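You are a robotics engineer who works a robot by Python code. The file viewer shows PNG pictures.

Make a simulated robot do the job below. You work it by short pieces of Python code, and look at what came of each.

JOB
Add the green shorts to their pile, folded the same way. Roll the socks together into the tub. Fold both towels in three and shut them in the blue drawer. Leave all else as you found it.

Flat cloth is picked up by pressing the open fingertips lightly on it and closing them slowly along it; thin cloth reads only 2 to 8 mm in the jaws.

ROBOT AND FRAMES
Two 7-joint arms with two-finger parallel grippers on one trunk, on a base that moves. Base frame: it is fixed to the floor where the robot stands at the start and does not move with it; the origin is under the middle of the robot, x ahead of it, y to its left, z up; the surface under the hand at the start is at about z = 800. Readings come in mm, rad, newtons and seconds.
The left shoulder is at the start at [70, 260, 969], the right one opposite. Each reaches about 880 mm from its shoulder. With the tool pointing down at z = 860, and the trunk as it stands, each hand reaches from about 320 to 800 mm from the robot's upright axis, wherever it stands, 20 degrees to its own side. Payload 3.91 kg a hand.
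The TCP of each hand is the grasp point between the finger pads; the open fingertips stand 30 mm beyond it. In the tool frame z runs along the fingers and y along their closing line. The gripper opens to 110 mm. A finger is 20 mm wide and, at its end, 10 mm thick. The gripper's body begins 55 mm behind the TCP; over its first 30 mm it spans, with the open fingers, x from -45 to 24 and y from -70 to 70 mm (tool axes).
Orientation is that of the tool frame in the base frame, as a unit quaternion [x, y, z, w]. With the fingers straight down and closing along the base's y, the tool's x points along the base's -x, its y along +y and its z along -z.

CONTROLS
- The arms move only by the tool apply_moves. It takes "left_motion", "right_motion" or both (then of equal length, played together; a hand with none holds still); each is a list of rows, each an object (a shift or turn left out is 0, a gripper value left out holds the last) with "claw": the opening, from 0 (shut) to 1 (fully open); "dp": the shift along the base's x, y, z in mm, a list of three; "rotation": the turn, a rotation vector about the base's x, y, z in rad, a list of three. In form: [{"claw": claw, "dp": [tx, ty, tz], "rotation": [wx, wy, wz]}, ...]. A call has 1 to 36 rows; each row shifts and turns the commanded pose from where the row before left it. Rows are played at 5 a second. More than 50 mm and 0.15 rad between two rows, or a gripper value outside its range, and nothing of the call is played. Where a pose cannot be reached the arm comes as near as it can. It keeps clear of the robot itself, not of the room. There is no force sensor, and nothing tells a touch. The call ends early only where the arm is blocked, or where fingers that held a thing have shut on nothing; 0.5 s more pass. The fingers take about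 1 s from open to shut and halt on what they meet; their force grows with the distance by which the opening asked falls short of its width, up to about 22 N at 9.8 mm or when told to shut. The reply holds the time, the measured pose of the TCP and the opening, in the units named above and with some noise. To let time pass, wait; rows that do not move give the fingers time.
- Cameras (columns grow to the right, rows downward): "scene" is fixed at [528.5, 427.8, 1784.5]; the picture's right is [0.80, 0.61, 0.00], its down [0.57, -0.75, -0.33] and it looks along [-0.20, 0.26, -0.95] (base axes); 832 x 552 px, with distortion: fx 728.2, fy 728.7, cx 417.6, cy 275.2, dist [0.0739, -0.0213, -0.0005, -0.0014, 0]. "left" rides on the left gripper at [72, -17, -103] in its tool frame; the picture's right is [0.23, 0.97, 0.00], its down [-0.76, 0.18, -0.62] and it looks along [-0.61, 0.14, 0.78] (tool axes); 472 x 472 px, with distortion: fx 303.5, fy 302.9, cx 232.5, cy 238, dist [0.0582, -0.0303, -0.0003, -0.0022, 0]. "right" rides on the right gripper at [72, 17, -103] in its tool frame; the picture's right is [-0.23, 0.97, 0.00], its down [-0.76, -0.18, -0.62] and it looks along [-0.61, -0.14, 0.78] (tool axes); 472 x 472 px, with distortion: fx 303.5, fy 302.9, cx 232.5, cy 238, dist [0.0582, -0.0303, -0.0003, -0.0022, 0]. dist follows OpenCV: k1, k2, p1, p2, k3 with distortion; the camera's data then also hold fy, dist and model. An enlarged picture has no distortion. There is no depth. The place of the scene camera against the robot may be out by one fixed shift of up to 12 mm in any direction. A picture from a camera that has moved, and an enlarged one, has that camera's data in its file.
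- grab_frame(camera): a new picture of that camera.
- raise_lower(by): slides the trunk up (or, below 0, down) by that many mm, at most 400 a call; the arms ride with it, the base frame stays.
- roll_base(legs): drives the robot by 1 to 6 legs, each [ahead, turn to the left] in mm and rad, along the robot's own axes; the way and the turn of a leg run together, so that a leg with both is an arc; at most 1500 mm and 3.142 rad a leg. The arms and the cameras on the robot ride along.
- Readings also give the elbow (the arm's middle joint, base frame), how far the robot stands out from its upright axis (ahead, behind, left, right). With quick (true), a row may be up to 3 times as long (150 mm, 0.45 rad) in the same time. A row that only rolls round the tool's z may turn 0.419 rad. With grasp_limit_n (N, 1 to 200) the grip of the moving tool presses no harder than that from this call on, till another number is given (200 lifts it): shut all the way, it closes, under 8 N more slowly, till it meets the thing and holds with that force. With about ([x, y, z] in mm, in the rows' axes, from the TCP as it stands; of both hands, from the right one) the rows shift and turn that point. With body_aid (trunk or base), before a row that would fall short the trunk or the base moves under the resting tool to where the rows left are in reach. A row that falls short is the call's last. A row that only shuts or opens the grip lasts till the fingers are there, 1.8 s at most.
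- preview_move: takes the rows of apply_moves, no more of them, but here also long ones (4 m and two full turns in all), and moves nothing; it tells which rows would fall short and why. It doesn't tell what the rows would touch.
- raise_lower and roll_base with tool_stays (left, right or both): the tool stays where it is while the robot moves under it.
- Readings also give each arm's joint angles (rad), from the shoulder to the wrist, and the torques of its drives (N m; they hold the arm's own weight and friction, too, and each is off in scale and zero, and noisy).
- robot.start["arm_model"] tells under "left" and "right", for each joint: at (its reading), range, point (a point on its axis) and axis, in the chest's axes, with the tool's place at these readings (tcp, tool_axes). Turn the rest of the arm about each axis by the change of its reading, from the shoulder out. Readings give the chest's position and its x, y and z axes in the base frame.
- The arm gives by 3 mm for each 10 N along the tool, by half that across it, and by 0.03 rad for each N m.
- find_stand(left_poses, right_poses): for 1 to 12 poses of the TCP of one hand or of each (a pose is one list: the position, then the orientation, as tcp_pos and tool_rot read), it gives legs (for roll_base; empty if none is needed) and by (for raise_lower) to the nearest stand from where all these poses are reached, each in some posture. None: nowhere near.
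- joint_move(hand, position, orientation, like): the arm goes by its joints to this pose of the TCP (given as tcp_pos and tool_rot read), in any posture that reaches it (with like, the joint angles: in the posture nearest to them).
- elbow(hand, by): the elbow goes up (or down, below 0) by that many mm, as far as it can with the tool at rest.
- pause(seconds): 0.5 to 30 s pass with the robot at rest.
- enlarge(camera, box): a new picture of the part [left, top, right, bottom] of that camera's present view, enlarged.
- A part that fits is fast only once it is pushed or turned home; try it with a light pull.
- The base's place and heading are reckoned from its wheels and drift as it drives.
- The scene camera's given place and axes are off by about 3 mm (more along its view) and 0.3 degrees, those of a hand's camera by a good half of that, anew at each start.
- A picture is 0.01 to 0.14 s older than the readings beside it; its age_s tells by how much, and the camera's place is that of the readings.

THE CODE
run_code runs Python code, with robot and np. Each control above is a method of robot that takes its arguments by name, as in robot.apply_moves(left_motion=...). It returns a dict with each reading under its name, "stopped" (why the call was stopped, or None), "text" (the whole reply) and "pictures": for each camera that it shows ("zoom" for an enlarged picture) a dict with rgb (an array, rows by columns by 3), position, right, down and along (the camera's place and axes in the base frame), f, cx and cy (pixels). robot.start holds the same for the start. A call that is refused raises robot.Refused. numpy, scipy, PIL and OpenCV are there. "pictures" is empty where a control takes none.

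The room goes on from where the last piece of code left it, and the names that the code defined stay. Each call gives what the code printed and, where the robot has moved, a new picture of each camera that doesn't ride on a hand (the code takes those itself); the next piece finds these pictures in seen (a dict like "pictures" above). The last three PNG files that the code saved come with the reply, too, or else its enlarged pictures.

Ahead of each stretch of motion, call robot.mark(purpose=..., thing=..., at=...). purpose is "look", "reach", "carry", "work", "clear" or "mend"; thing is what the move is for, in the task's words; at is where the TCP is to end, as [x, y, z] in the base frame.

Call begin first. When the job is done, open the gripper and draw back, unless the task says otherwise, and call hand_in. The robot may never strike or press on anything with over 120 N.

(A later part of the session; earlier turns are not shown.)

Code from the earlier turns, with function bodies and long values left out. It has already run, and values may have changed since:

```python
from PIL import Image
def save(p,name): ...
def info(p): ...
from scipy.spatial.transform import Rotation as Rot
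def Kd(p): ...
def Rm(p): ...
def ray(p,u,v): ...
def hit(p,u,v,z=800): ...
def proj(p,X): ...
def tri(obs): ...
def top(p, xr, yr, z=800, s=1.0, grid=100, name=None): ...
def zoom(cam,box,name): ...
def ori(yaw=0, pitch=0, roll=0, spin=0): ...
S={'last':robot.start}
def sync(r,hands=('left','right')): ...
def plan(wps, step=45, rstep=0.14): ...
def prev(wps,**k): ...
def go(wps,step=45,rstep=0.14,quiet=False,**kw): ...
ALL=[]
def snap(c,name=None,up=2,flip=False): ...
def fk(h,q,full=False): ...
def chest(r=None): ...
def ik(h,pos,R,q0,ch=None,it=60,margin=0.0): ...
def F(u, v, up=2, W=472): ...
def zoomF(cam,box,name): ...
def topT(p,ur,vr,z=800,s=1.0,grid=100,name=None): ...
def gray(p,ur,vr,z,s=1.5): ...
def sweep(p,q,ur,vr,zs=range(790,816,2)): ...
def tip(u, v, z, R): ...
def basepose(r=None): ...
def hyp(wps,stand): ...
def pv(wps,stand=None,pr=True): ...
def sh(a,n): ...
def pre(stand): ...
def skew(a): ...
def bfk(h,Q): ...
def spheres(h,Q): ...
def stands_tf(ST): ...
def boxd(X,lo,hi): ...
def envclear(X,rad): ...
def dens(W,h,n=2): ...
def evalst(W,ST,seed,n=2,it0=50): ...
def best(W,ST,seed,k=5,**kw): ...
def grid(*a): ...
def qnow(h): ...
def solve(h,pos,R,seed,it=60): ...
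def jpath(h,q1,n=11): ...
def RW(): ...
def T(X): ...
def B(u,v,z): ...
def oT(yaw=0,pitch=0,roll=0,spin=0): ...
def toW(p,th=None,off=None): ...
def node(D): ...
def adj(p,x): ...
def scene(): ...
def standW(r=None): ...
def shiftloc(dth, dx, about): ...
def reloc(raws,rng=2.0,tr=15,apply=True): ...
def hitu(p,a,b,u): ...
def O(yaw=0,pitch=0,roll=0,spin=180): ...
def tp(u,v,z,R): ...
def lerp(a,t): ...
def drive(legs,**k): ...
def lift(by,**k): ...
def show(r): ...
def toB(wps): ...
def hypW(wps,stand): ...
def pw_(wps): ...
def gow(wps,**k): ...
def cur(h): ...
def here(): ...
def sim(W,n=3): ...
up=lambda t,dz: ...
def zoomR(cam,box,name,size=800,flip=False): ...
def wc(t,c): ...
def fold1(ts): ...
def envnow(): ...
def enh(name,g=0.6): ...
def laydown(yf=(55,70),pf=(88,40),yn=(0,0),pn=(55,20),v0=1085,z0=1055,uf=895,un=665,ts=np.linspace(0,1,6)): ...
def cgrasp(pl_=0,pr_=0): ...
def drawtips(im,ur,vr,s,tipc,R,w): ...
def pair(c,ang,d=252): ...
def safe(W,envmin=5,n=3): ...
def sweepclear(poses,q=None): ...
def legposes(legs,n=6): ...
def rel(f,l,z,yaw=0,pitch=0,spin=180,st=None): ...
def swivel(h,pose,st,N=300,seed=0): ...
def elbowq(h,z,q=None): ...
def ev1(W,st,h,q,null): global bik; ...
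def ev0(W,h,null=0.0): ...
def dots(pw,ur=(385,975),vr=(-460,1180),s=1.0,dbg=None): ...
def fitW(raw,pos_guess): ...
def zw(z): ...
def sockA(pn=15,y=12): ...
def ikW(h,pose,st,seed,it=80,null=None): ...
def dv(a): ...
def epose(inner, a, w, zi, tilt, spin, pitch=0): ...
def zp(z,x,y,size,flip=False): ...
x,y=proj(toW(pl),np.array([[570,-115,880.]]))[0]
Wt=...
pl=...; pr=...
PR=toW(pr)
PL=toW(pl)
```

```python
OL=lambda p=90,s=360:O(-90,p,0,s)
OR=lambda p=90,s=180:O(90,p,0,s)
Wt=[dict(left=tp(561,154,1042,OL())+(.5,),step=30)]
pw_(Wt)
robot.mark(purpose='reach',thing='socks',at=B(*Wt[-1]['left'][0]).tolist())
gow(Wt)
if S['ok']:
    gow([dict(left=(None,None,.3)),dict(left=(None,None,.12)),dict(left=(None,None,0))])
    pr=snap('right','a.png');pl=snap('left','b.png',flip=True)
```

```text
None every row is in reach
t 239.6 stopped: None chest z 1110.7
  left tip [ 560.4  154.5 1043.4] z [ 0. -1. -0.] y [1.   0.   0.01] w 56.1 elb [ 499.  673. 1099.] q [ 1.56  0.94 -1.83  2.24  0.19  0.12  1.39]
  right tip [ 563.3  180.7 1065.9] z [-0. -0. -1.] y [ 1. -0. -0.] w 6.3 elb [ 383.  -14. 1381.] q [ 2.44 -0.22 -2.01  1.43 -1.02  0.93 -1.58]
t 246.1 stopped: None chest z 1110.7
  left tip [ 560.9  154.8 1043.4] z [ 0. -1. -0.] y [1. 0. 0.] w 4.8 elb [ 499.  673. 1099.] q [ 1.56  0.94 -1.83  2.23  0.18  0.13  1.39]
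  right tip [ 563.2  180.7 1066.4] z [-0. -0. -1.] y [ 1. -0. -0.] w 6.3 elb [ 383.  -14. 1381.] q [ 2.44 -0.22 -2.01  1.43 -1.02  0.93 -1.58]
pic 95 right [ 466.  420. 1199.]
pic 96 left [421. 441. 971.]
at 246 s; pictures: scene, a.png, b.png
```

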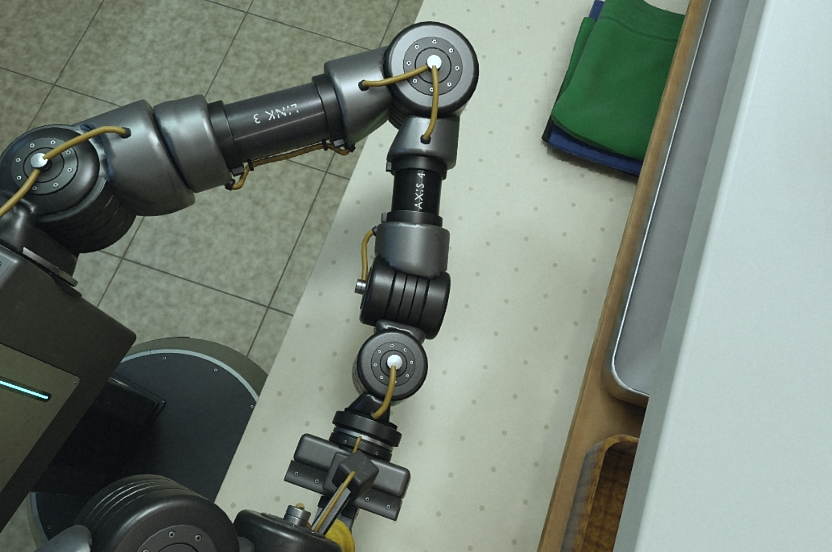

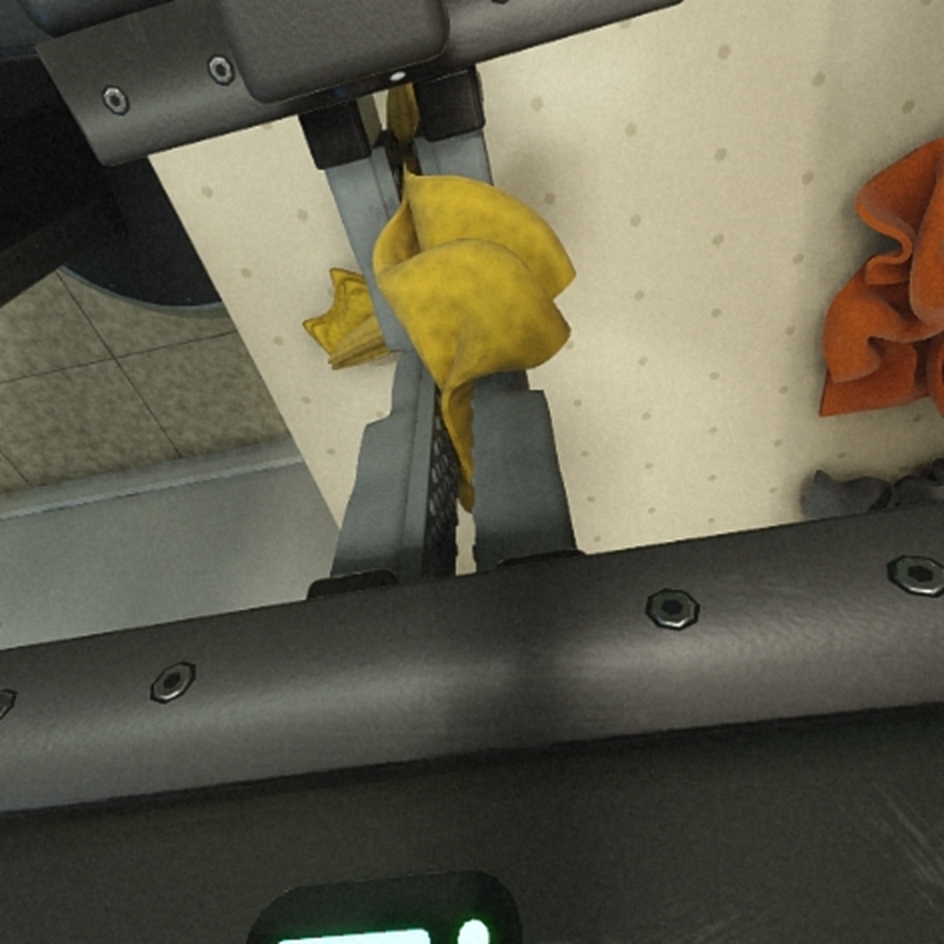

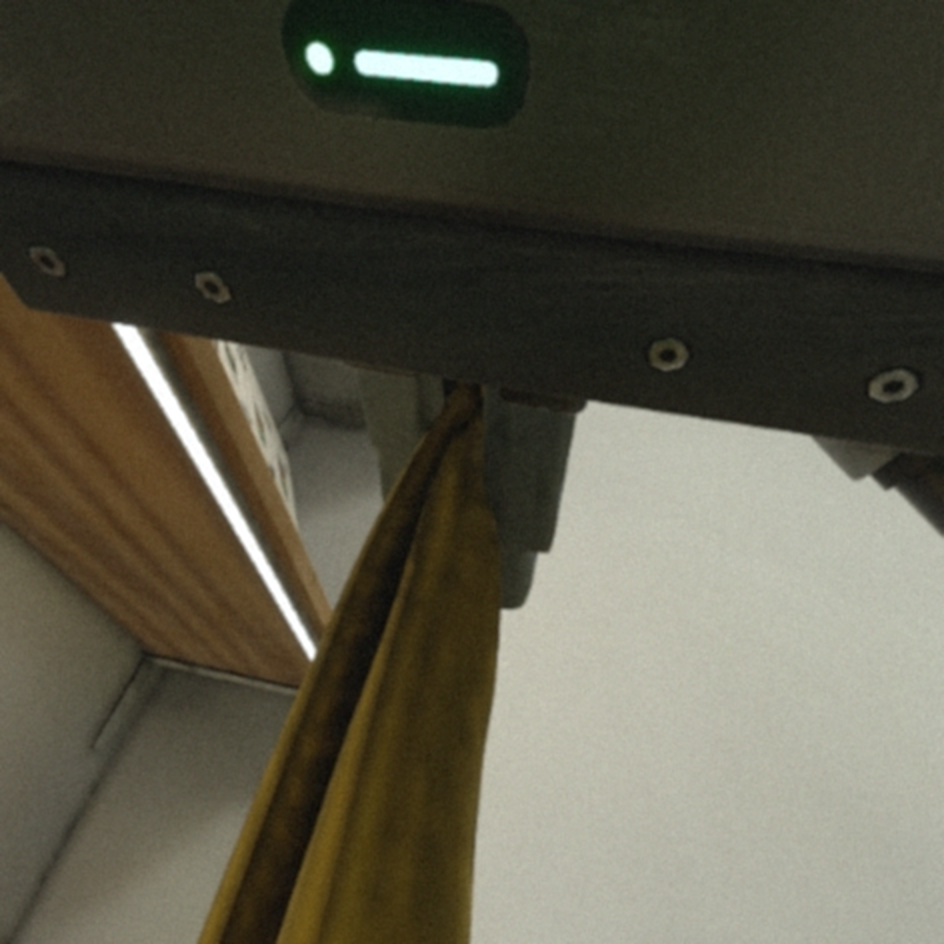

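```python
Wt=[dict(right=tp(563,170,1078,OR(5))+(.35,),n=3),dict(right=tp(560,110,1070,OR(30))+(.45,)),dict(right=tp(555,95,1005,OR(65))+(.5,))]
ev0(Wt,'right',0.03);safe(Wt)
W2=Wt+[dict(right=tp(552,205,995,OR(80))),dict(right=tp(552,205,960,OR(62)),left=tp(561,230,1240,OL(70))),dict(right=tp(552,230,980,OR(90)),left=tp(555,180,1270,OL(90)))]
sim(W2)
```

```text
null 0.03 err 0.0 env [82.0, 83.0, 83.0, 84.0, 85.0, 86.0, 87.0, 91.0, 63.0, 35.0] [ 1.73  0.73 -1.73  1.99 -0.35  0.46 -1.7 ]
arms [5.0, 18.0, 47.0, 62.0]
right err [0.0, 0.0, 0.0, 0.0] env [82.0, 84.0, 87.0, 35.0] min [35.] q end [ 1.71  0.73 -1.71  1.99 -0.36  0.46 -1.71]
None every row is in reach
arms [5.0, 18.0, 47.0, 62.0, -0.0, 157.0, 194.0]
left err [0.0, 0.0, 0.0, 0.0, 0.0, 0.0, 0.0] env [115.0, 115.0, 115.0, 115.0, 115.0, 86.0, 92.0] min [86.] q end [ 1.82  0.96 -1.29  2.16 -0.24  0.25  1.97]
right err [0.0, 0.0, 0.0, 0.0, 0.0, 0.0, 0.0] env [82.0, 84.0, 87.0, 35.0, 94.0, 117.0, 114.0] min [35.] q end [ 1.26  0.47 -1.55  1.9  -0.07  0.29 -1.89]
at 246 s; pictures: scene
```

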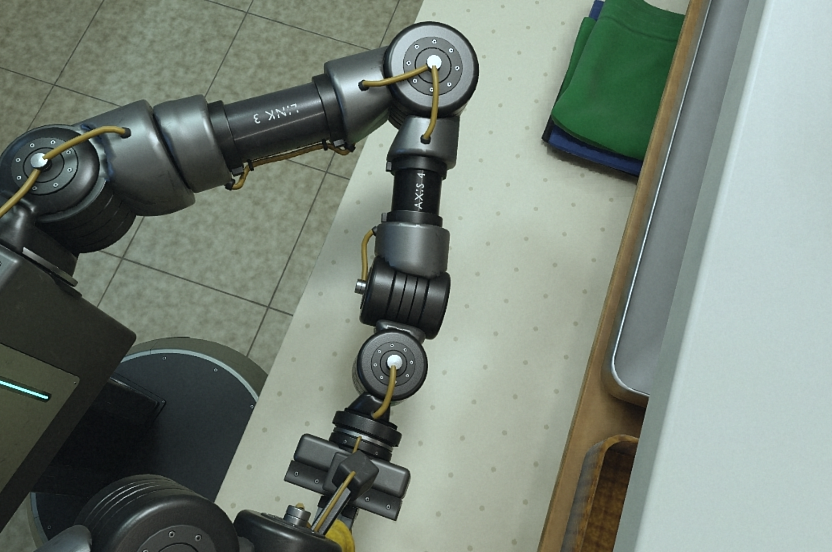

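```python
robot.mark(purpose='reach',thing='socks',at=B(552,175,1000).tolist())
gow(Wt);envnow()
pr=snap('right','a.png');pl=snap('left','b.png',flip=True)
```

```text
t 249.0 stopped: None chest z 1110.8
  left tip [ 561.   154.2 1043.6] z [ 0. -1. -0.] y [1. 0. 0.] w 4.8 elb [ 499.  673. 1099.] q [ 1.56  0.94 -1.83  2.23  0.18  0.13  1.39]
  right tip [ 554.3   94.5 1006. ] z [ 0.    0.91 -0.42] y [ 1. -0. -0.] w 55.0 elb [ 385. -356. 1154.] q [ 1.73  0.72 -1.74  1.99 -0.34  0.46 -1.7 ]
{'left': [440.0, 390.0, 318.0, 247.0, 159.0, 170.0, 159.0, 144.0, 136.0, 148.0, 115.0, 182.0, 208.0, 167.0, 174.0], 'right': [520.0, 476.0, 410.0, 345.0, 262.0, 240.0, 194.0, 146.0, 118.0, 140.0, 127.0, 192.0, 141.0, 181.0, 196.0]}
pic 97 right [ 535.  180. 1128.]
pic 98 left [421. 441. 971.]
at 250 s; pictures: scene, a.png, b.png
```

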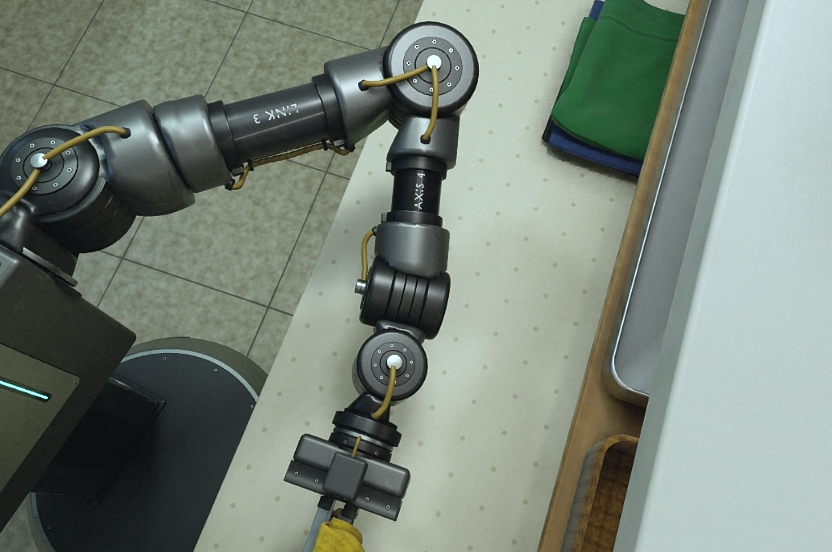

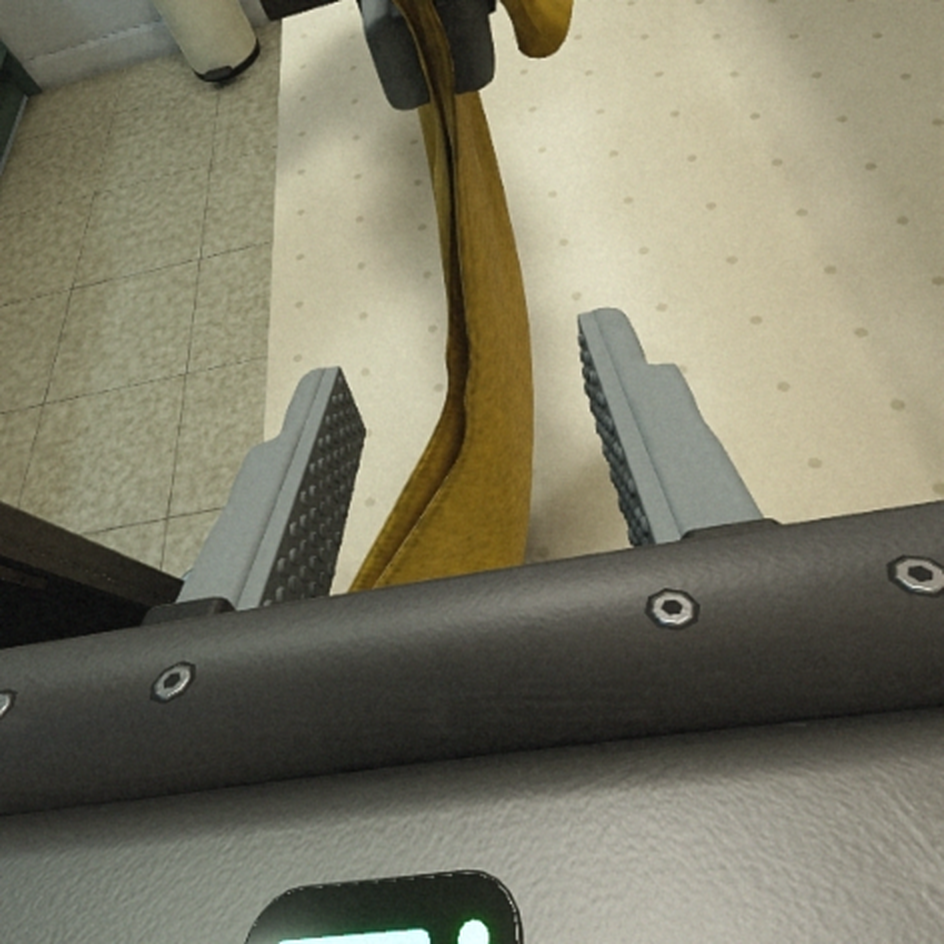

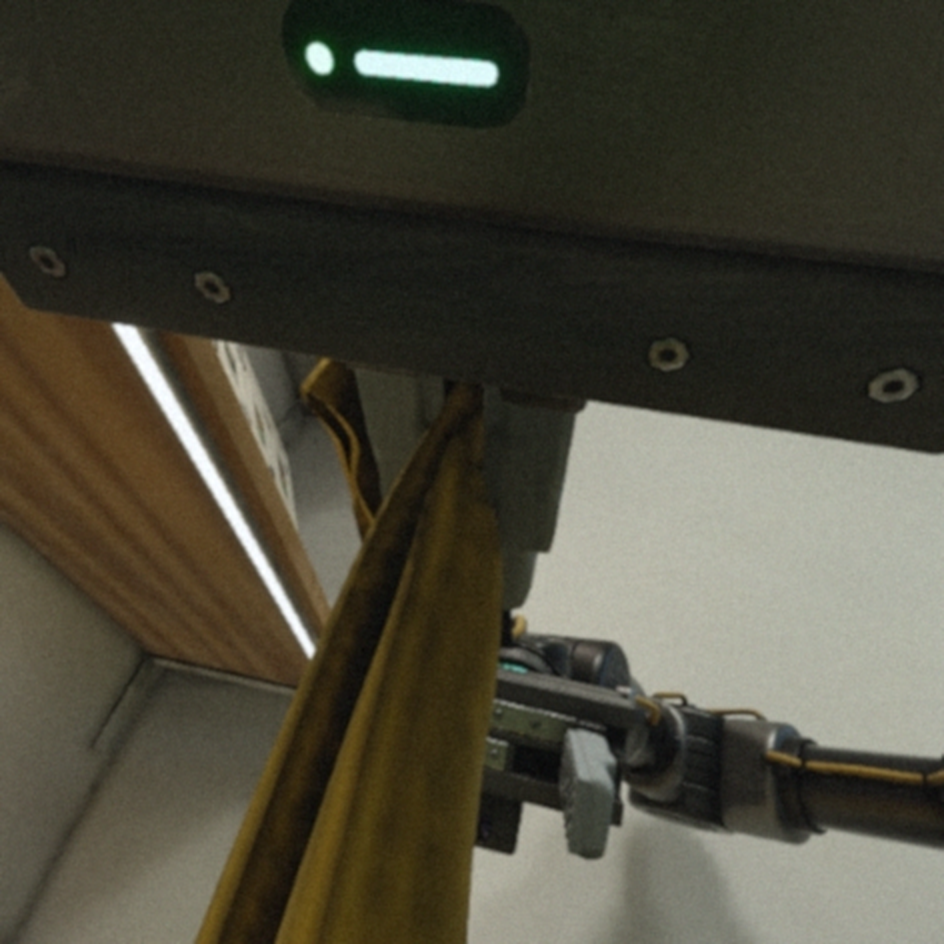

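```python
def comb(s,beta,d,tau,Rv,Rz,u=558,cover=68,w=20):
    # s along the leg's instep edge, pivot beta, d along the foot; (Rv,Rz): where the right fingers cross the instep edge
    t=np.radians(tau);M=np.array([[np.cos(t),-np.sin(t)],[np.sin(t),np.cos(t)]]);b=np.radians(beta)
    X=np.array([0,-s])+d*np.array([-np.sin(b),-np.cos(b)]);Lo=np.array([Rv,Rz])-M@X
    Lt=Lo+M@np.array([13,0]);Rt=np.array([Rv,Rz])+cover*(M@np.array([np.cos(b),-np.sin(b)]))
    return dict(left=tp(561,Lt[0],Lt[1],OL(90-tau)),right=tp(u,Rt[0],Rt[1],OR(90-(beta-tau)))+(w/110,))
Wt=[dict(right=tp(557,150,997,OR(78))+(.5,)),dict(right=tp(558,208,993,OR(88))+(.45,),step=30),dict(comb(85,8,0,5,148,992,w=24),step=20),dict(comb(120,30,0,13,160,988),step=20),dict(comb(125,48,40,20,165,982,w=18),step=20),dict(comb(125,50,95,22,160,978,w=16),step=20)]
for w in Wt[2:]: print(w['left'][0].round(),w['right'][0].round())
if safe(Wt):
    robot.mark(purpose='work',thing='socks',at=B(*Wt[-1]['right'][0]).tolist())
    gow(Wt)
    pr=snap('right','a.png');pl=snap('left','b.png',flip=True)
```

```text
[ 561.  183. 1080.] [558. 186. 990.]
[ 561.  175. 1115.] [558. 196. 977.]
[ 561.  181. 1149.] [558. 199. 964.]
[ 561.  198. 1194.] [558. 194. 960.]
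arms [62.0, 21.0, 6.0, 42.0, 12.0, 27.0, 79.0]
left err [0.0, 0.0, 0.0, 0.0, 0.0, 0.0, 0.0] env [115.0, 115.0, 115.0, 94.0, 86.0, 86.0, 86.0] min [86.] q end [ 1.96  0.88 -1.42  2.13 -0.54  0.34  1.93]
right err [0.0, 0.0, 0.0, 0.0, 0.0, 0.0, 0.0] env [35.0, 57.0, 97.0, 103.0, 118.0, 130.0, 131.0] min [35.] q end [ 1.54  0.41 -1.61  1.91 -0.47  0.18 -1.72]
None every row is in reach
t 252.7 stopped: None chest z 1109.4
  left tip [ 560.3  170.8 1183.6] z [ 0.   -0.93 -0.38] y [1. 0. 0.] w 4.8 elb [ 467.  668. 1252.] q [ 2.17  0.9  -1.72  2.14 -0.35  0.36  1.96]
  right tip [556.8 219.9 946.8] z [-0.    0.88 -0.47] y [ 1.  0. -0.] w 17.4 elb [ 462. -257. 1128.] q [ 1.64  0.39 -1.77  1.91 -0.32  0.2  -1.67]
pic 99 right [ 497.  307. 1073.]
pic 100 left [ 410.  473. 1166.]
at 254 s; pictures: scene, a.png, b.png
```

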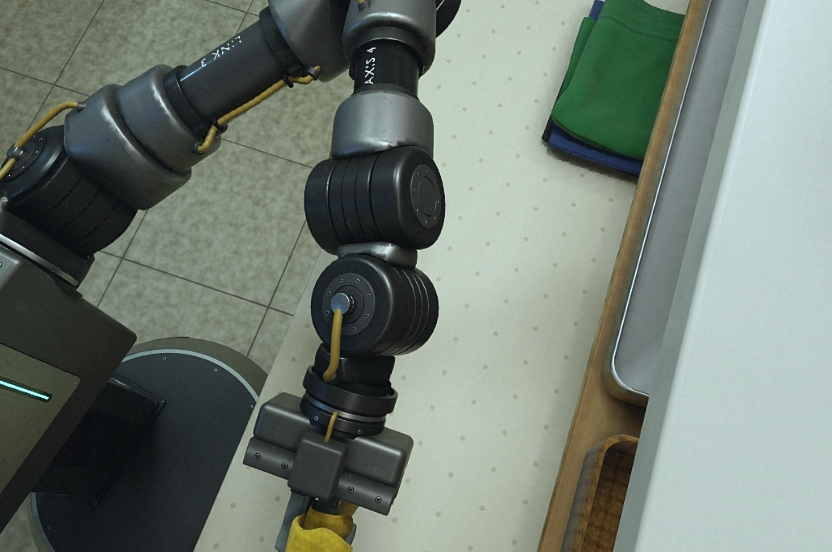

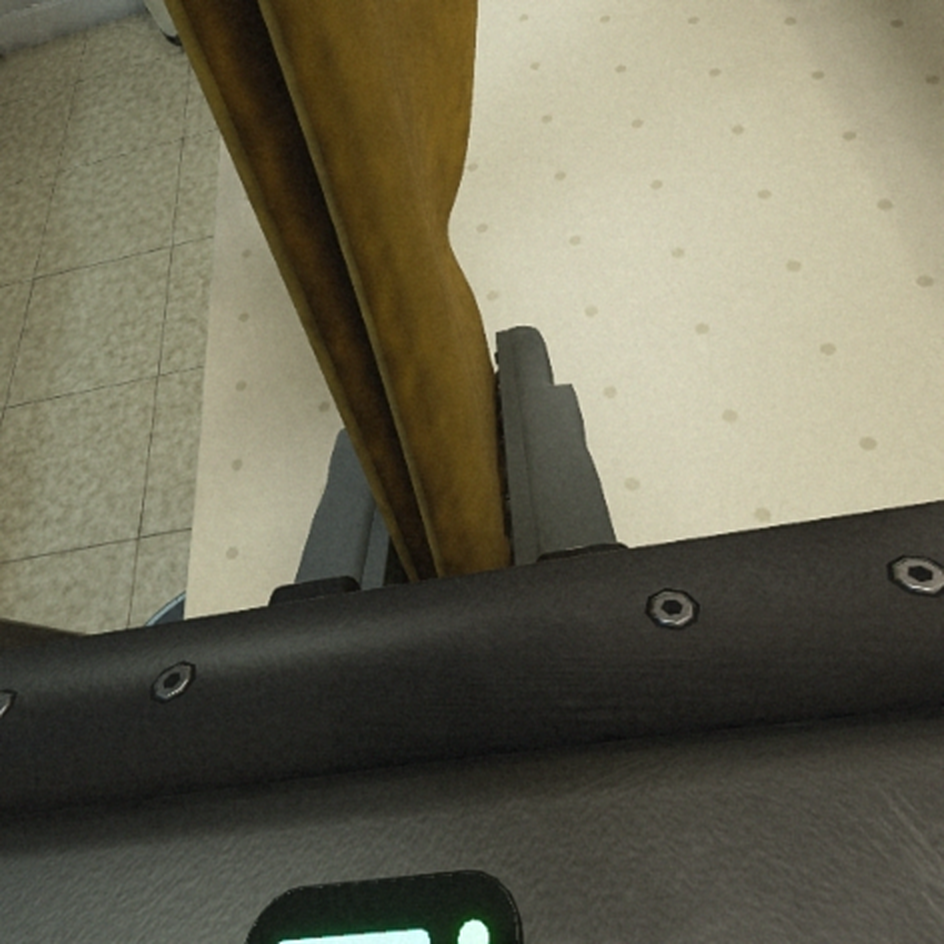

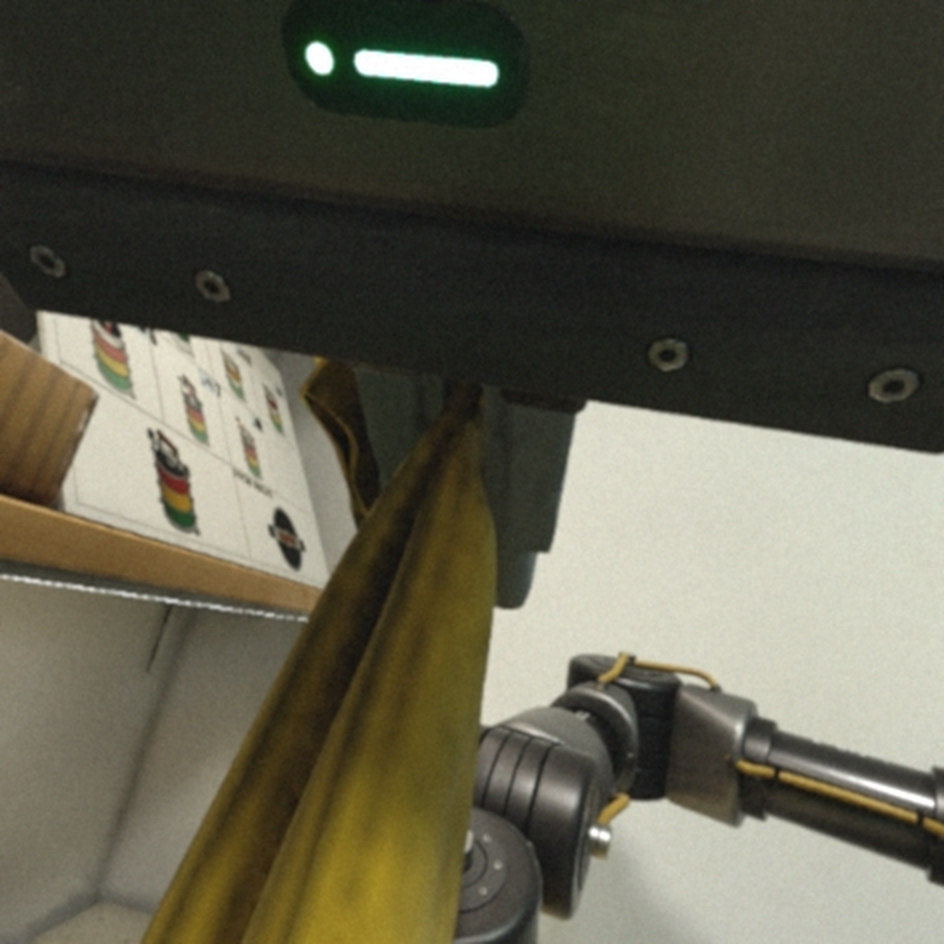

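```python
P97=toW(ALL[97])
def hitv(p,x,y,v):
    r=ray(p,x,y);o=np.array(p['position']);return o+r*(v-o[1])/r[1]
for nm,px in[('edge at L',(440,105)),('B mid',(462,300)),('B K',(463,452)),('A K',(447,410)),('B low',(372,590)),('A low',(350,590))]:
    print(nm,[hitv(P97,px[0]/2,px[1]/2,v).round().tolist() for v in(125,135,145)])
P93=toW(ALL[93])
for px in[(303,322),(332,268),(332,370)]: print(hit(P93,px[0]/2,px[1]/2,806).round())
Image.fromarray(ALL[97]['rgb'][0:320,130:330]).resize((600,960),Image.LANCZOS).save('a.png')
top(toW(ALL[91]),(400,680),(-200,160),806,2.4,grid=50,name='b.png')
```

```text
edge at L [[562.0, 125.0, 1052.0], [562.0, 135.0, 1046.0], [561.0, 145.0, 1040.0]]
B mid [[555.0, 125.0, 998.0], [554.0, 135.0, 988.0], [552.0, 145.0, 977.0]]
B K [[537.0, 125.0, 913.0], [534.0, 135.0, 896.0], [531.0, 145.0, 878.0]]
A K [[538.0, 125.0, 946.0], [535.0, 135.0, 931.0], [533.0, 145.0, 916.0]]
B low [[441.0, 125.0, 754.0], [430.0, 135.0, 724.0], [419.0, 145.0, 693.0]]
A low [[429.0, 125.0, 762.0], [417.0, 135.0, 732.0], [405.0, 145.0, 701.0]]
[432. 105. 806.]
[464. 135. 806.]
[437.  66. 806.]
at 254 s; pictures: a.png, b.png
```

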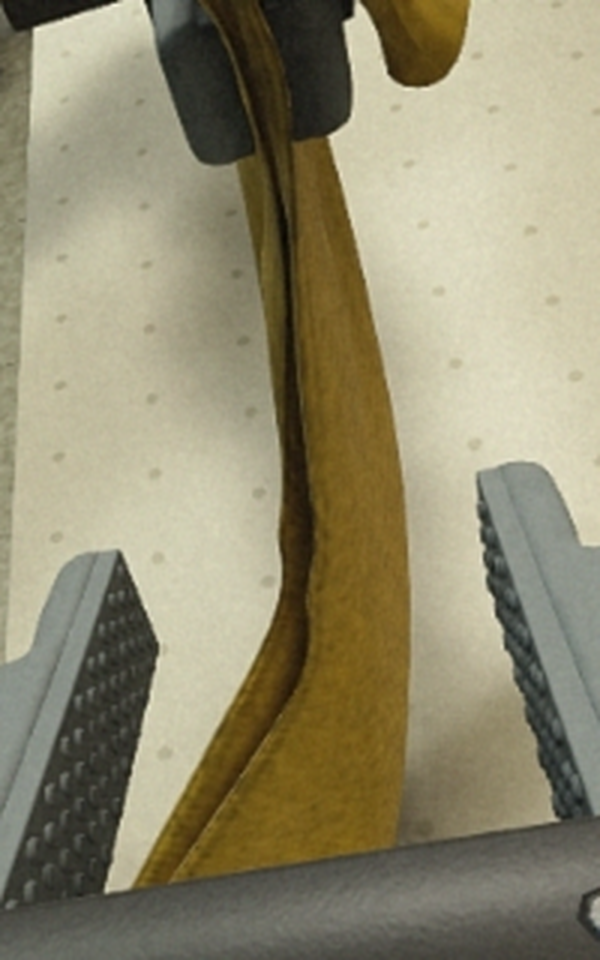

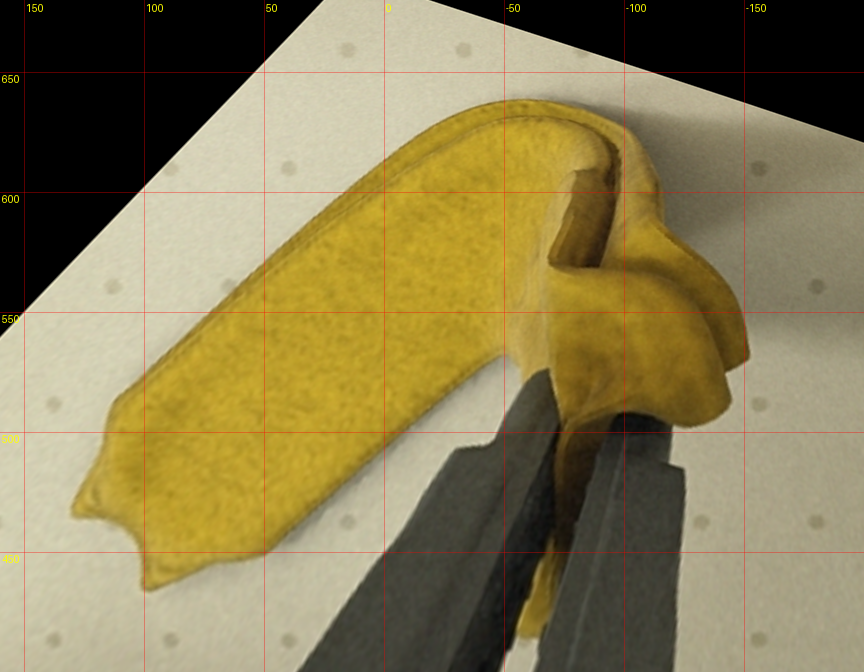

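```python
Wt=[dict(comb(109,54,160,22,150,978,cover=64,w=14),step=15)]
print(Wt[0]['left'][0].round(),Wt[0]['right'][0].round(),cur('left')[0].round(),cur('right')[0].round())
if safe(Wt):
    gow(Wt)
    pr=snap('right','a.png');zoomR('right',[150,130,330,310],'b.png',900);zoomR('scene',[230,440,420,552],'c.png',900)
```

```text
[ 561.  234. 1231.] [558. 179. 960.] [ 561.  198. 1194.] [558. 194. 960.]
arms [79.0, 129.0]
left err [0.0, 0.0] env [86.0, 86.0] min [86.] q end [ 2.17  0.96 -1.6   2.08 -0.44  0.5   1.98]
right err [0.0, 0.0] env [133.0, 128.0] min [128.] q end [ 1.65  0.42 -1.73  1.92 -0.42  0.21 -1.67]
None every row is in reach
t 255.2 stopped: None chest z 1110.9
  left tip [ 560.8  206.4 1221. ] z [ 0.   -0.93 -0.37] y [1. 0. 0.] w 4.8 elb [ 442.  690. 1258.] q [ 2.25  0.97 -1.7   2.09 -0.38  0.5   1.99]
  right tip [557.3 204.4 945.1] z [ 0.    0.85 -0.53] y [ 1. -0. -0.] w 14.5 elb [ 459. -260. 1151.] q [ 1.7   0.4  -1.8   1.92 -0.35  0.21 -1.64]
pic 101 right [ 499.  301. 1077.]
at 255 s; pictures: scene, a.png, b.png, c.png
```

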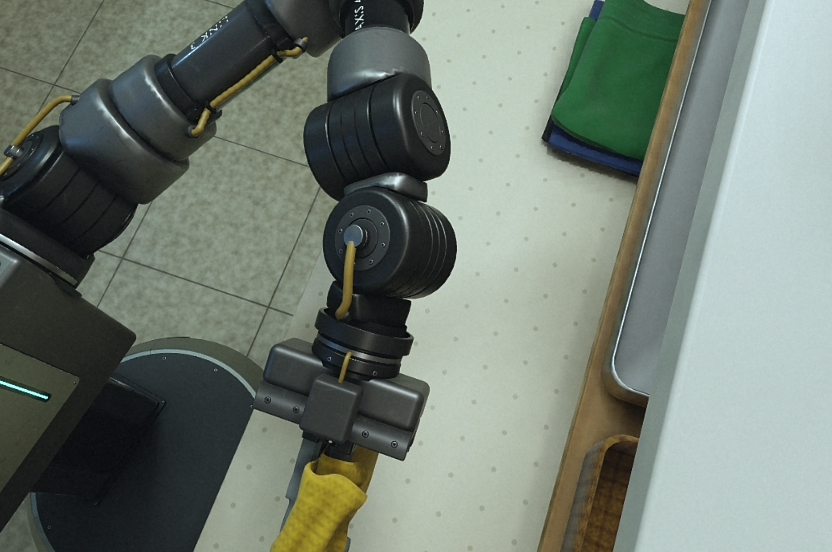

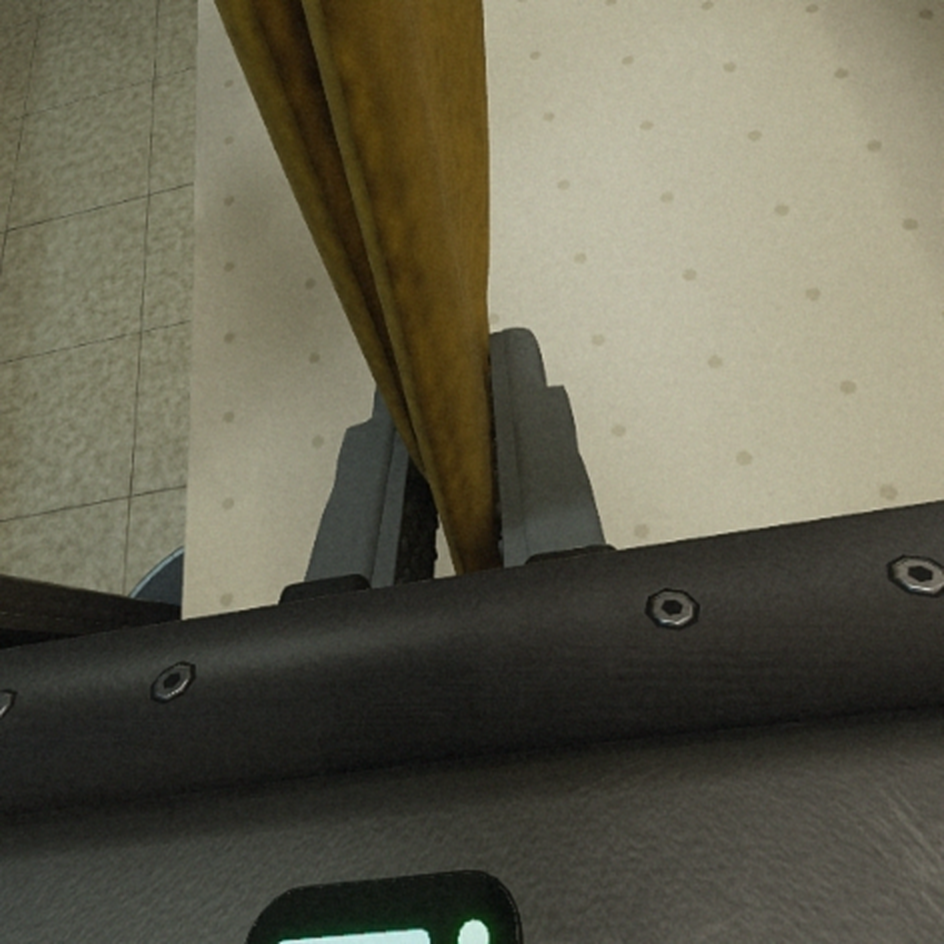

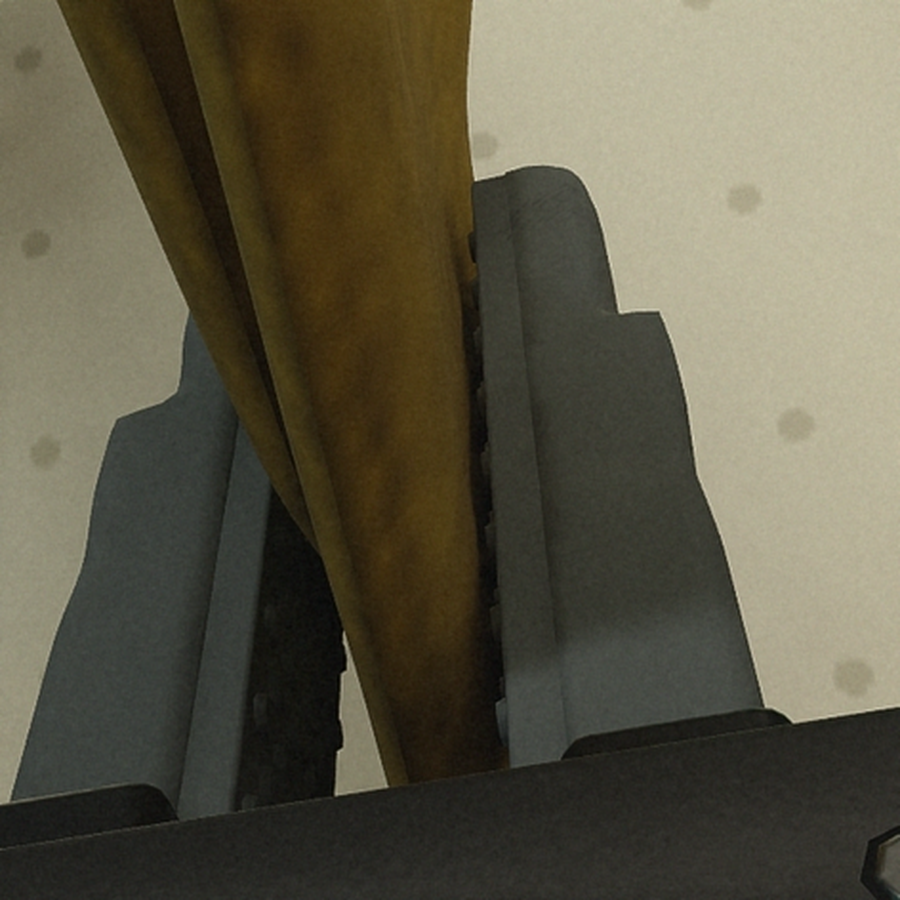

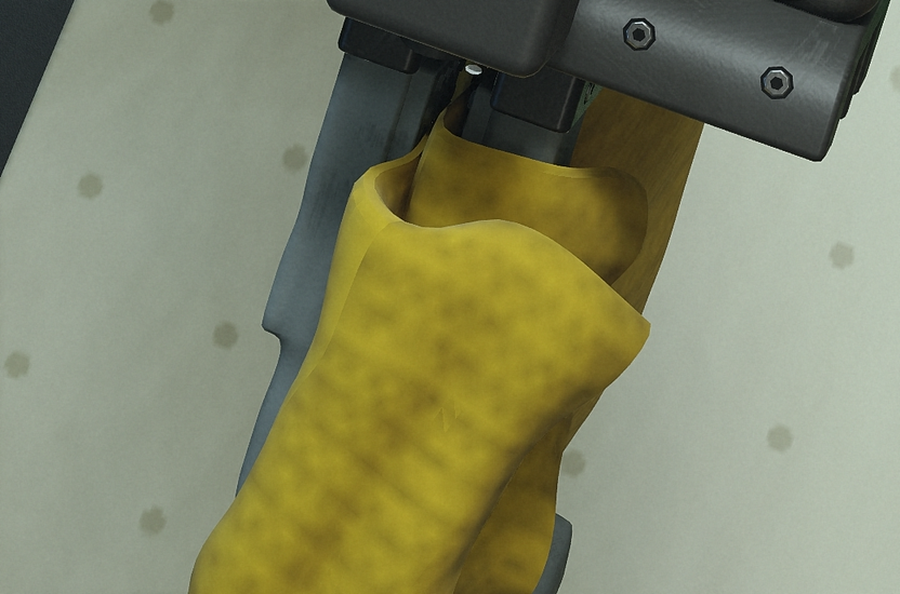

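```python
def totool(h,p):
    r=S['last'];Rt=Rot.from_quat(r[h+'_tool_rot']).as_matrix();o=np.array(r[h+'_tcp_pos']);q=dict(p)
    for k in('right','down','along'): q[k]=Rt.T@np.array(p[k],float)
    q['position']=Rt.T@(np.array(p['position'])-o);return q
zr=totool('right',zoomR('right',[150,130,330,310],'b.png',900))
for nm,px,ys in[('A',(60,0),(-3,-6)),('A',(190,315),(-3,-6)),('A',(270,480),(-3,-6)),('A',(320,555),(-3,-6)),('B',(178,0),(3,0,-3)),('B',(290,430),(3,0,-3)),('B',(390,785),(3,0,-3)),('fingertip',(473,182),(7.2,)),('f low',(343,630),(-7.2,))]:
    print(nm,px,[hitv(*zp(zr,*px,900),y).round().tolist() for y in ys])
```

```text
A (60, 0) [[54.0, -3.0, -38.0], [51.0, -6.0, -28.0]]
A (190, 315) [[37.0, -3.0, -36.0], [32.0, -6.0, -26.0]]
A (270, 480) [[24.0, -3.0, -33.0], [16.0, -6.0, -22.0]]
A (320, 555) [[14.0, -3.0, -27.0], [5.0, -6.0, -16.0]]
B (178, 0) [[54.0, 3.0, -43.0], [50.0, 0.0, -30.0], [46.0, -3.0, -17.0]]
B (290, 430) [[37.0, 3.0, -48.0], [29.0, 0.0, -36.0], [21.0, -3.0, -24.0]]
B (390, 785) [[18.0, 3.0, -52.0], [6.0, 0.0, -41.0], [-5.0, -3.0, -30.0]]
fingertip (473, 182) [[5.0, 7.0, 41.0]]
f low (343, 630) [[-6.0, -7.0, -12.0]]
at 255 s; pictures: b.png
```

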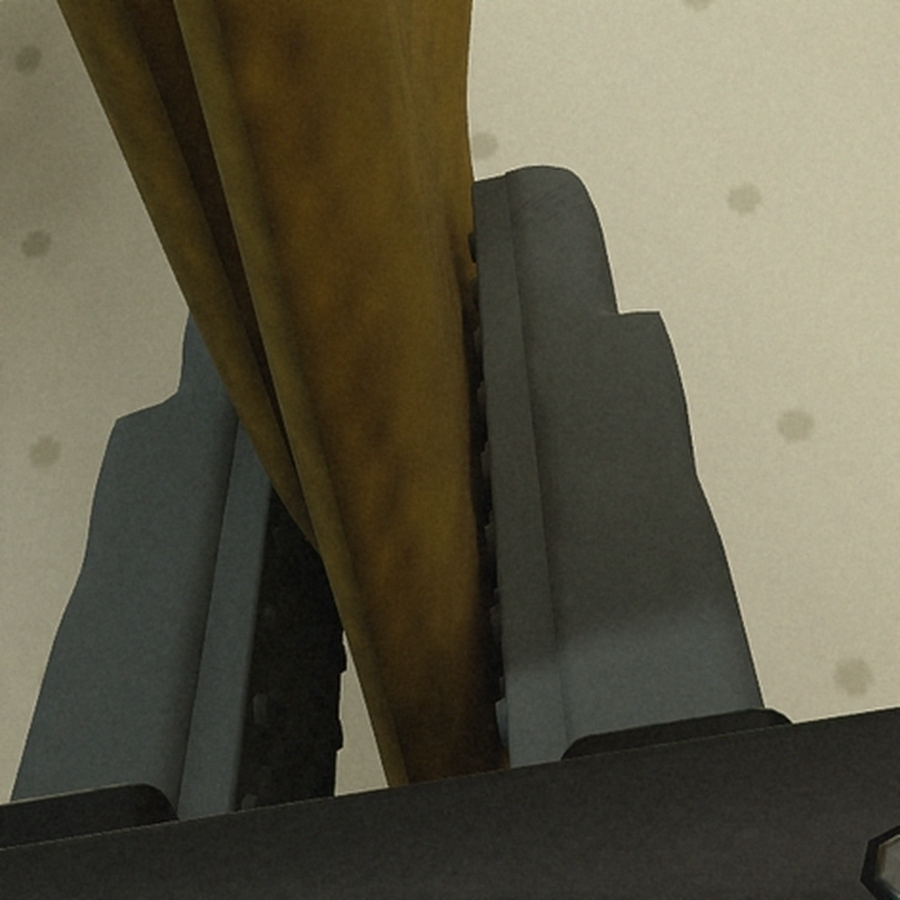

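```python
def hitx(p,x,y,x0):
    r=ray(p,x,y);o=np.array(p['position']);return o+r*(x0-o[0])/r[0]
for px in[(473,182),(580,185),(618,313),(658,313),(695,475),(762,710),(510,765)]: print(px,hitx(*zp(zr,*px,900),10).round(1))
gow([dict(right=(None,None,0))])
```

```text
(473, 182) [10.   7.9 29.7]
(580, 185) [10.  17.6 24.4]
(618, 313) [10.  18.6  1.2]
(658, 313) [10.  21.6  0. ]
(695, 475) [ 10.   21.4 -21.2]
(762, 710) [ 10.   21.9 -43.3]
(510, 765) [ 10.    7.8 -44.4]
t 256.0 stopped: None chest z 1110.9
  left tip [ 560.7  206.5 1220.8] z [ 0.   -0.93 -0.37] y [ 1. -0.  0.] w 4.8 elb [ 442.  690. 1258.] q [ 2.25  0.97 -1.7   2.09 -0.38  0.5   1.99]
  right tip [557.5 204.9 944.9] z [ 0.    0.85 -0.53] y [ 1. -0. -0.] w 4.0 elb [ 459. -260. 1151.] q [ 1.7   0.4  -1.8   1.92 -0.35  0.21 -1.64]
at 256 s; pictures: scene
```

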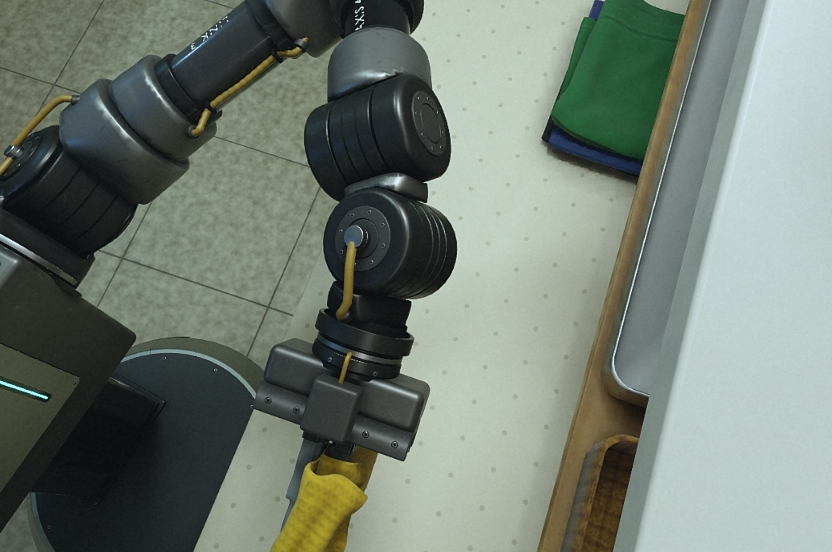

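```python
def dr(a): return np.array([-np.sin(np.radians(a)),np.cos(np.radians(a))])   # (u,z); 0 up, 90 toward the robot
CORN=[(10,2.2),(10,16.3),(-10,16.3),(-10,-16.3),(10,-16.3),(10,16.3),(-10,16.3),(-10,-16.3),(10,-16.3),(10,16.3),(-10,16.3)]
def wound(th,r0=3.5,dt=5.5):
    k=int(th//90);L=10+sum(np.hypot(*np.subtract(CORN[i+1],CORN[i])) for i in range(k))
    rr=lambda t:r0+dt*np.clip((t-330)/360,0,None)**.6*1.3
    ts=np.linspace(0,th,50);return L+np.trapezoid(rr(ts),np.radians(ts)),CORN[k],rr(th)
def relD(rs,phi,psi,LEN):
    L,c,r=wound(rs+phi);Tn=c[0]*dr(-rs)+c[1]*dr(-rs+90)+r*dr(phi-90);dl=phi-psi
    f=LEN-L-10-(14 if dl>90 else 0)-3*np.radians(max(dl,0))
    return Tn+f*dr(phi)+10*dr(psi)-(16.4 if dl>90 else 2.4*min(1,dl/30))*dr(psi+270),f
def wpose(M,D,rs,psi,vi=178,dvl=0):
    return dict(right=tp(M[0],vi+62,M[1],OR(90,180-rs)),left=tp(M[0]+D[0],vi+13+dvl,M[1]+D[1],OL(90,360-psi)))
LEN=263
W1=[]
for rs in(30,60,90,120,150,180,210,235,258):
    D,f=relD(rs,0,0,LEN);M=np.array([557,978+rs/258*30]);W1.append(wpose(M,D,rs,0));print(rs,D.round(),round(f))
W2=[]
for phi in range(30,391,30):
    psi=np.interp(phi,[0,190,300],[0,190,254]);D,f=relD(258,phi,psi,LEN);C=np.array([np.interp(phi,[0,90],[557,535]),1086]);W2.append(wpose(C-.4*D,D,258,psi));print(phi,D.round(),round(np.hypot(*D)),round(f))
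r_=sim(W1+W2);print(r_['right']['Q'][::3,0,6].round(2),r_['left']['Q'][::3,0,6].round(2))
pw_(W1+W2)
```

```text
30 [  7. 261.] 241
60 [ 11. 256.] 239
90 [ 14. 250.] 223
120 [ 20. 241.] 222
150 [ 23. 229.] 220
180 [ 20. 218.] 198
210 [ 23. 207.] 196
235 [ 21. 197.] 195
258 [ 17. 189.] 193
30 [-75. 166.] 182 159
60 [-136.  104.] 172 157
90 [-158.   23.] 160 155
120 [-139.  -52.] 149 132
150 [ -88. -103.] 136 129
180 [ -20. -122.] 123 125
210 [  36. -108.] 113 89
240 [ 70. -74.] 101 84
270 [ 82. -30.] 87 79
300 [74.  5.] 75 54
330 [55. 22.] 59 47
360 [37. 26.] 45 27
390 [36. 25.] 44 -13
arms [129.0, 169.0, 165.0, 160.0, 153.0, 144.0, 134.0, 125.0, 118.0, 110.0, 106.0, 90.0, 64.0, 71.0, 78.0, 62.0, 47.0, 40.0, 40.0, 34.0, 19.0, 6.0, 5.0]
left err [0.0, 0.0, 0.0, 0.0, 0.0, 0.0, 0.0, 0.0, 0.0, 0.0, 0.0, 25.0, 52.0, 31.0, 0.0, 0.0, 0.0, 0.0, 0.0, 0.0, 0.0, 0.0, 0.0] env [86.0, 83.0, 79.0, 76.0, 70.0, 67.0, 70.0, 67.0, 69.0, 73.0, 152.0, 156.0, 150.0, 167.0, 181.0, 176.0, 134.0, 101.0, 82.0, 87.0, 97.0, 108.0, 109.0] min [67.] q end [ 1.44  1.05 -1.43  2.27 -0.07  0.2  -2.89]
right err [0.0, 0.0, 0.0, 0.0, 0.0, 0.0, 0.0, 0.0, 0.0, 0.0, 0.0, 0.0, 0.0, 0.0, 0.0, 0.0, 0.0, 0.0, 0.0, 0.0, 0.0, 0.0, 0.0] env [128.0, 123.0, 125.0, 127.0, 122.0, 114.0, 107.0, 101.0, 97.0, 89.0, 97.0, 100.0, 85.0, 81.0, 97.0, 124.0, 121.0, 110.0, 100.0, 94.0, 93.0, 94.0, 95.0] min [81.] q end [ 1.05  0.33 -0.87  2.05 -0.69  0.1   2.71]
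[-1.65 -1.35 -0.85 -0.34  0.17  0.68  1.19  1.71  2.14  2.53  2.53  2.55
  2.6   2.66  2.73  2.79  2.83  2.83  2.79  2.75  2.72  2.71  2.71] [ 1.98  1.92  1.91  1.89  1.87  1.85  1.83  1.81  1.79  1.78  1.31  0.67
 -0.05 -0.75 -1.35 -1.87 -2.2  -2.45 -2.68 -2.93 -2.9  -2.89 -2.89]
None left hand would fall short: row 11, 12, 13, 14 (row 11: joint 4 at its end (1 is at the shoulder); short by 28.0 mm and 0.262 rad; another posture of the arm reaches the last pose; with body_aid the robot looks for a place from which the rows are in reach)
at 256 s; pictures: scene
```

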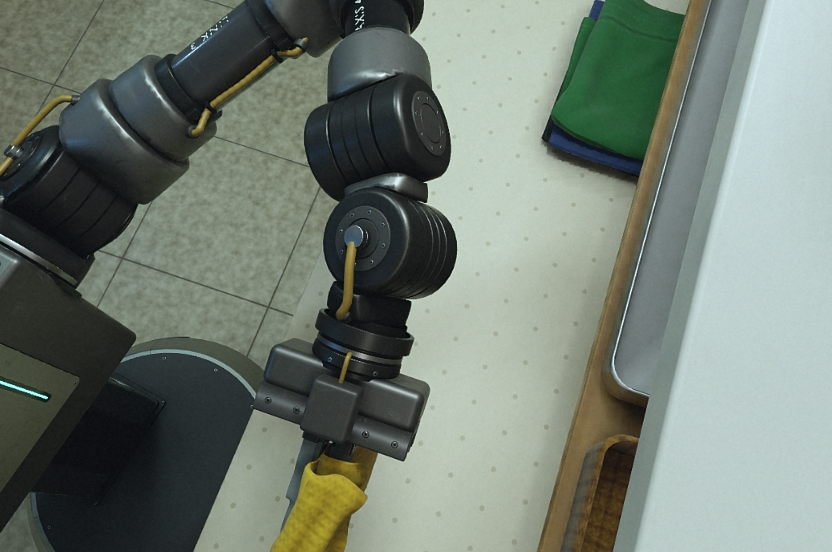

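```python
RS=264
def Mpath(phi): 
    k=[0,30,60,90,120,150,180,210,240,270,300,480]
    return np.array([np.interp(phi,k,[557,600,645,665,650,610,572,545,530,522,520,520]),np.interp(phi,k,[1000,992,992,1010,1055,1090,1100,1090,1075,1060,1050,1050])])
def psif(phi): return np.interp(phi,[0,190,300],[0,190,254])
W1=[]
for rs in(25,55,90,120,150,180,210,237,RS):
    D,f=relD(rs,0,0,LEN);M=np.array([557,978+rs/RS*22]);W1.append(wpose(M,D,rs,0))
def orb(phis,LEN): return [wpose(Mpath(p),relD(RS,p,psif(p),LEN)[0],RS,psif(p)) for p in phis]
W2=orb(range(30,331,30),LEN)
r_=sim(W1+W2);print(r_['right']['Q'][::3,0,6].round(2),r_['left']['Q'][::3,0,3].round(2))
t=pw_(W1+W2)
```

```text
arms [129.0, 170.0, 166.0, 160.0, 153.0, 144.0, 134.0, 125.0, 117.0, 108.0, 105.0, 98.0, 90.0, 83.0, 77.0, 58.0, 45.0, 40.0, 41.0, 32.0, 17.0]
left err [0.0, 0.0, 0.0, 0.0, 0.0, 0.0, 0.0, 0.0, 0.0, 0.0, 0.0, 0.0, 0.0, 0.0, 0.0, 0.0, 0.0, 0.0, 0.0, 0.0, 0.0] env [86.0, 84.0, 80.0, 76.0, 70.0, 67.0, 70.0, 67.0, 69.0, 75.0, 130.0, 143.0, 152.0, 151.0, 146.0, 148.0, 146.0, 115.0, 88.0, 86.0, 97.0] min [67.] q end [ 1.54  1.03 -1.69  2.21  0.08  0.24 -2.97]
right err [0.0, 0.0, 0.0, 0.0, 0.0, 0.0, 0.0, 0.0, 0.0, 0.0, 0.0, 0.0, 0.0, 0.0, 0.0, 0.0, 0.0, 0.0, 0.0, 0.0, 0.0] env [128.0, 124.0, 125.0, 127.0, 119.0, 110.0, 103.0, 96.0, 91.0, 80.0, 84.0, 94.0, 69.0, 45.0, 69.0, 101.0, 94.0, 80.0, 71.0, 66.0, 68.0] min [45.] q end [ 0.96  0.32 -0.84  2.04 -0.74  0.1   2.74]
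[-1.65 -1.44 -0.94 -0.35  0.16  0.67  1.18  1.69  2.16  2.61  2.54  2.47
  2.47  2.56  2.68  2.76  2.78  2.78  2.75  2.73  2.74] [2.09 2.17 2.16 2.15 2.14 2.14 2.16 2.15 2.17 2.19 2.36 2.43 2.4  2.36
 2.31 2.2  2.12 2.08 2.09 2.13 2.21]
None every row is in reach
at 256 s; pictures: scene
```

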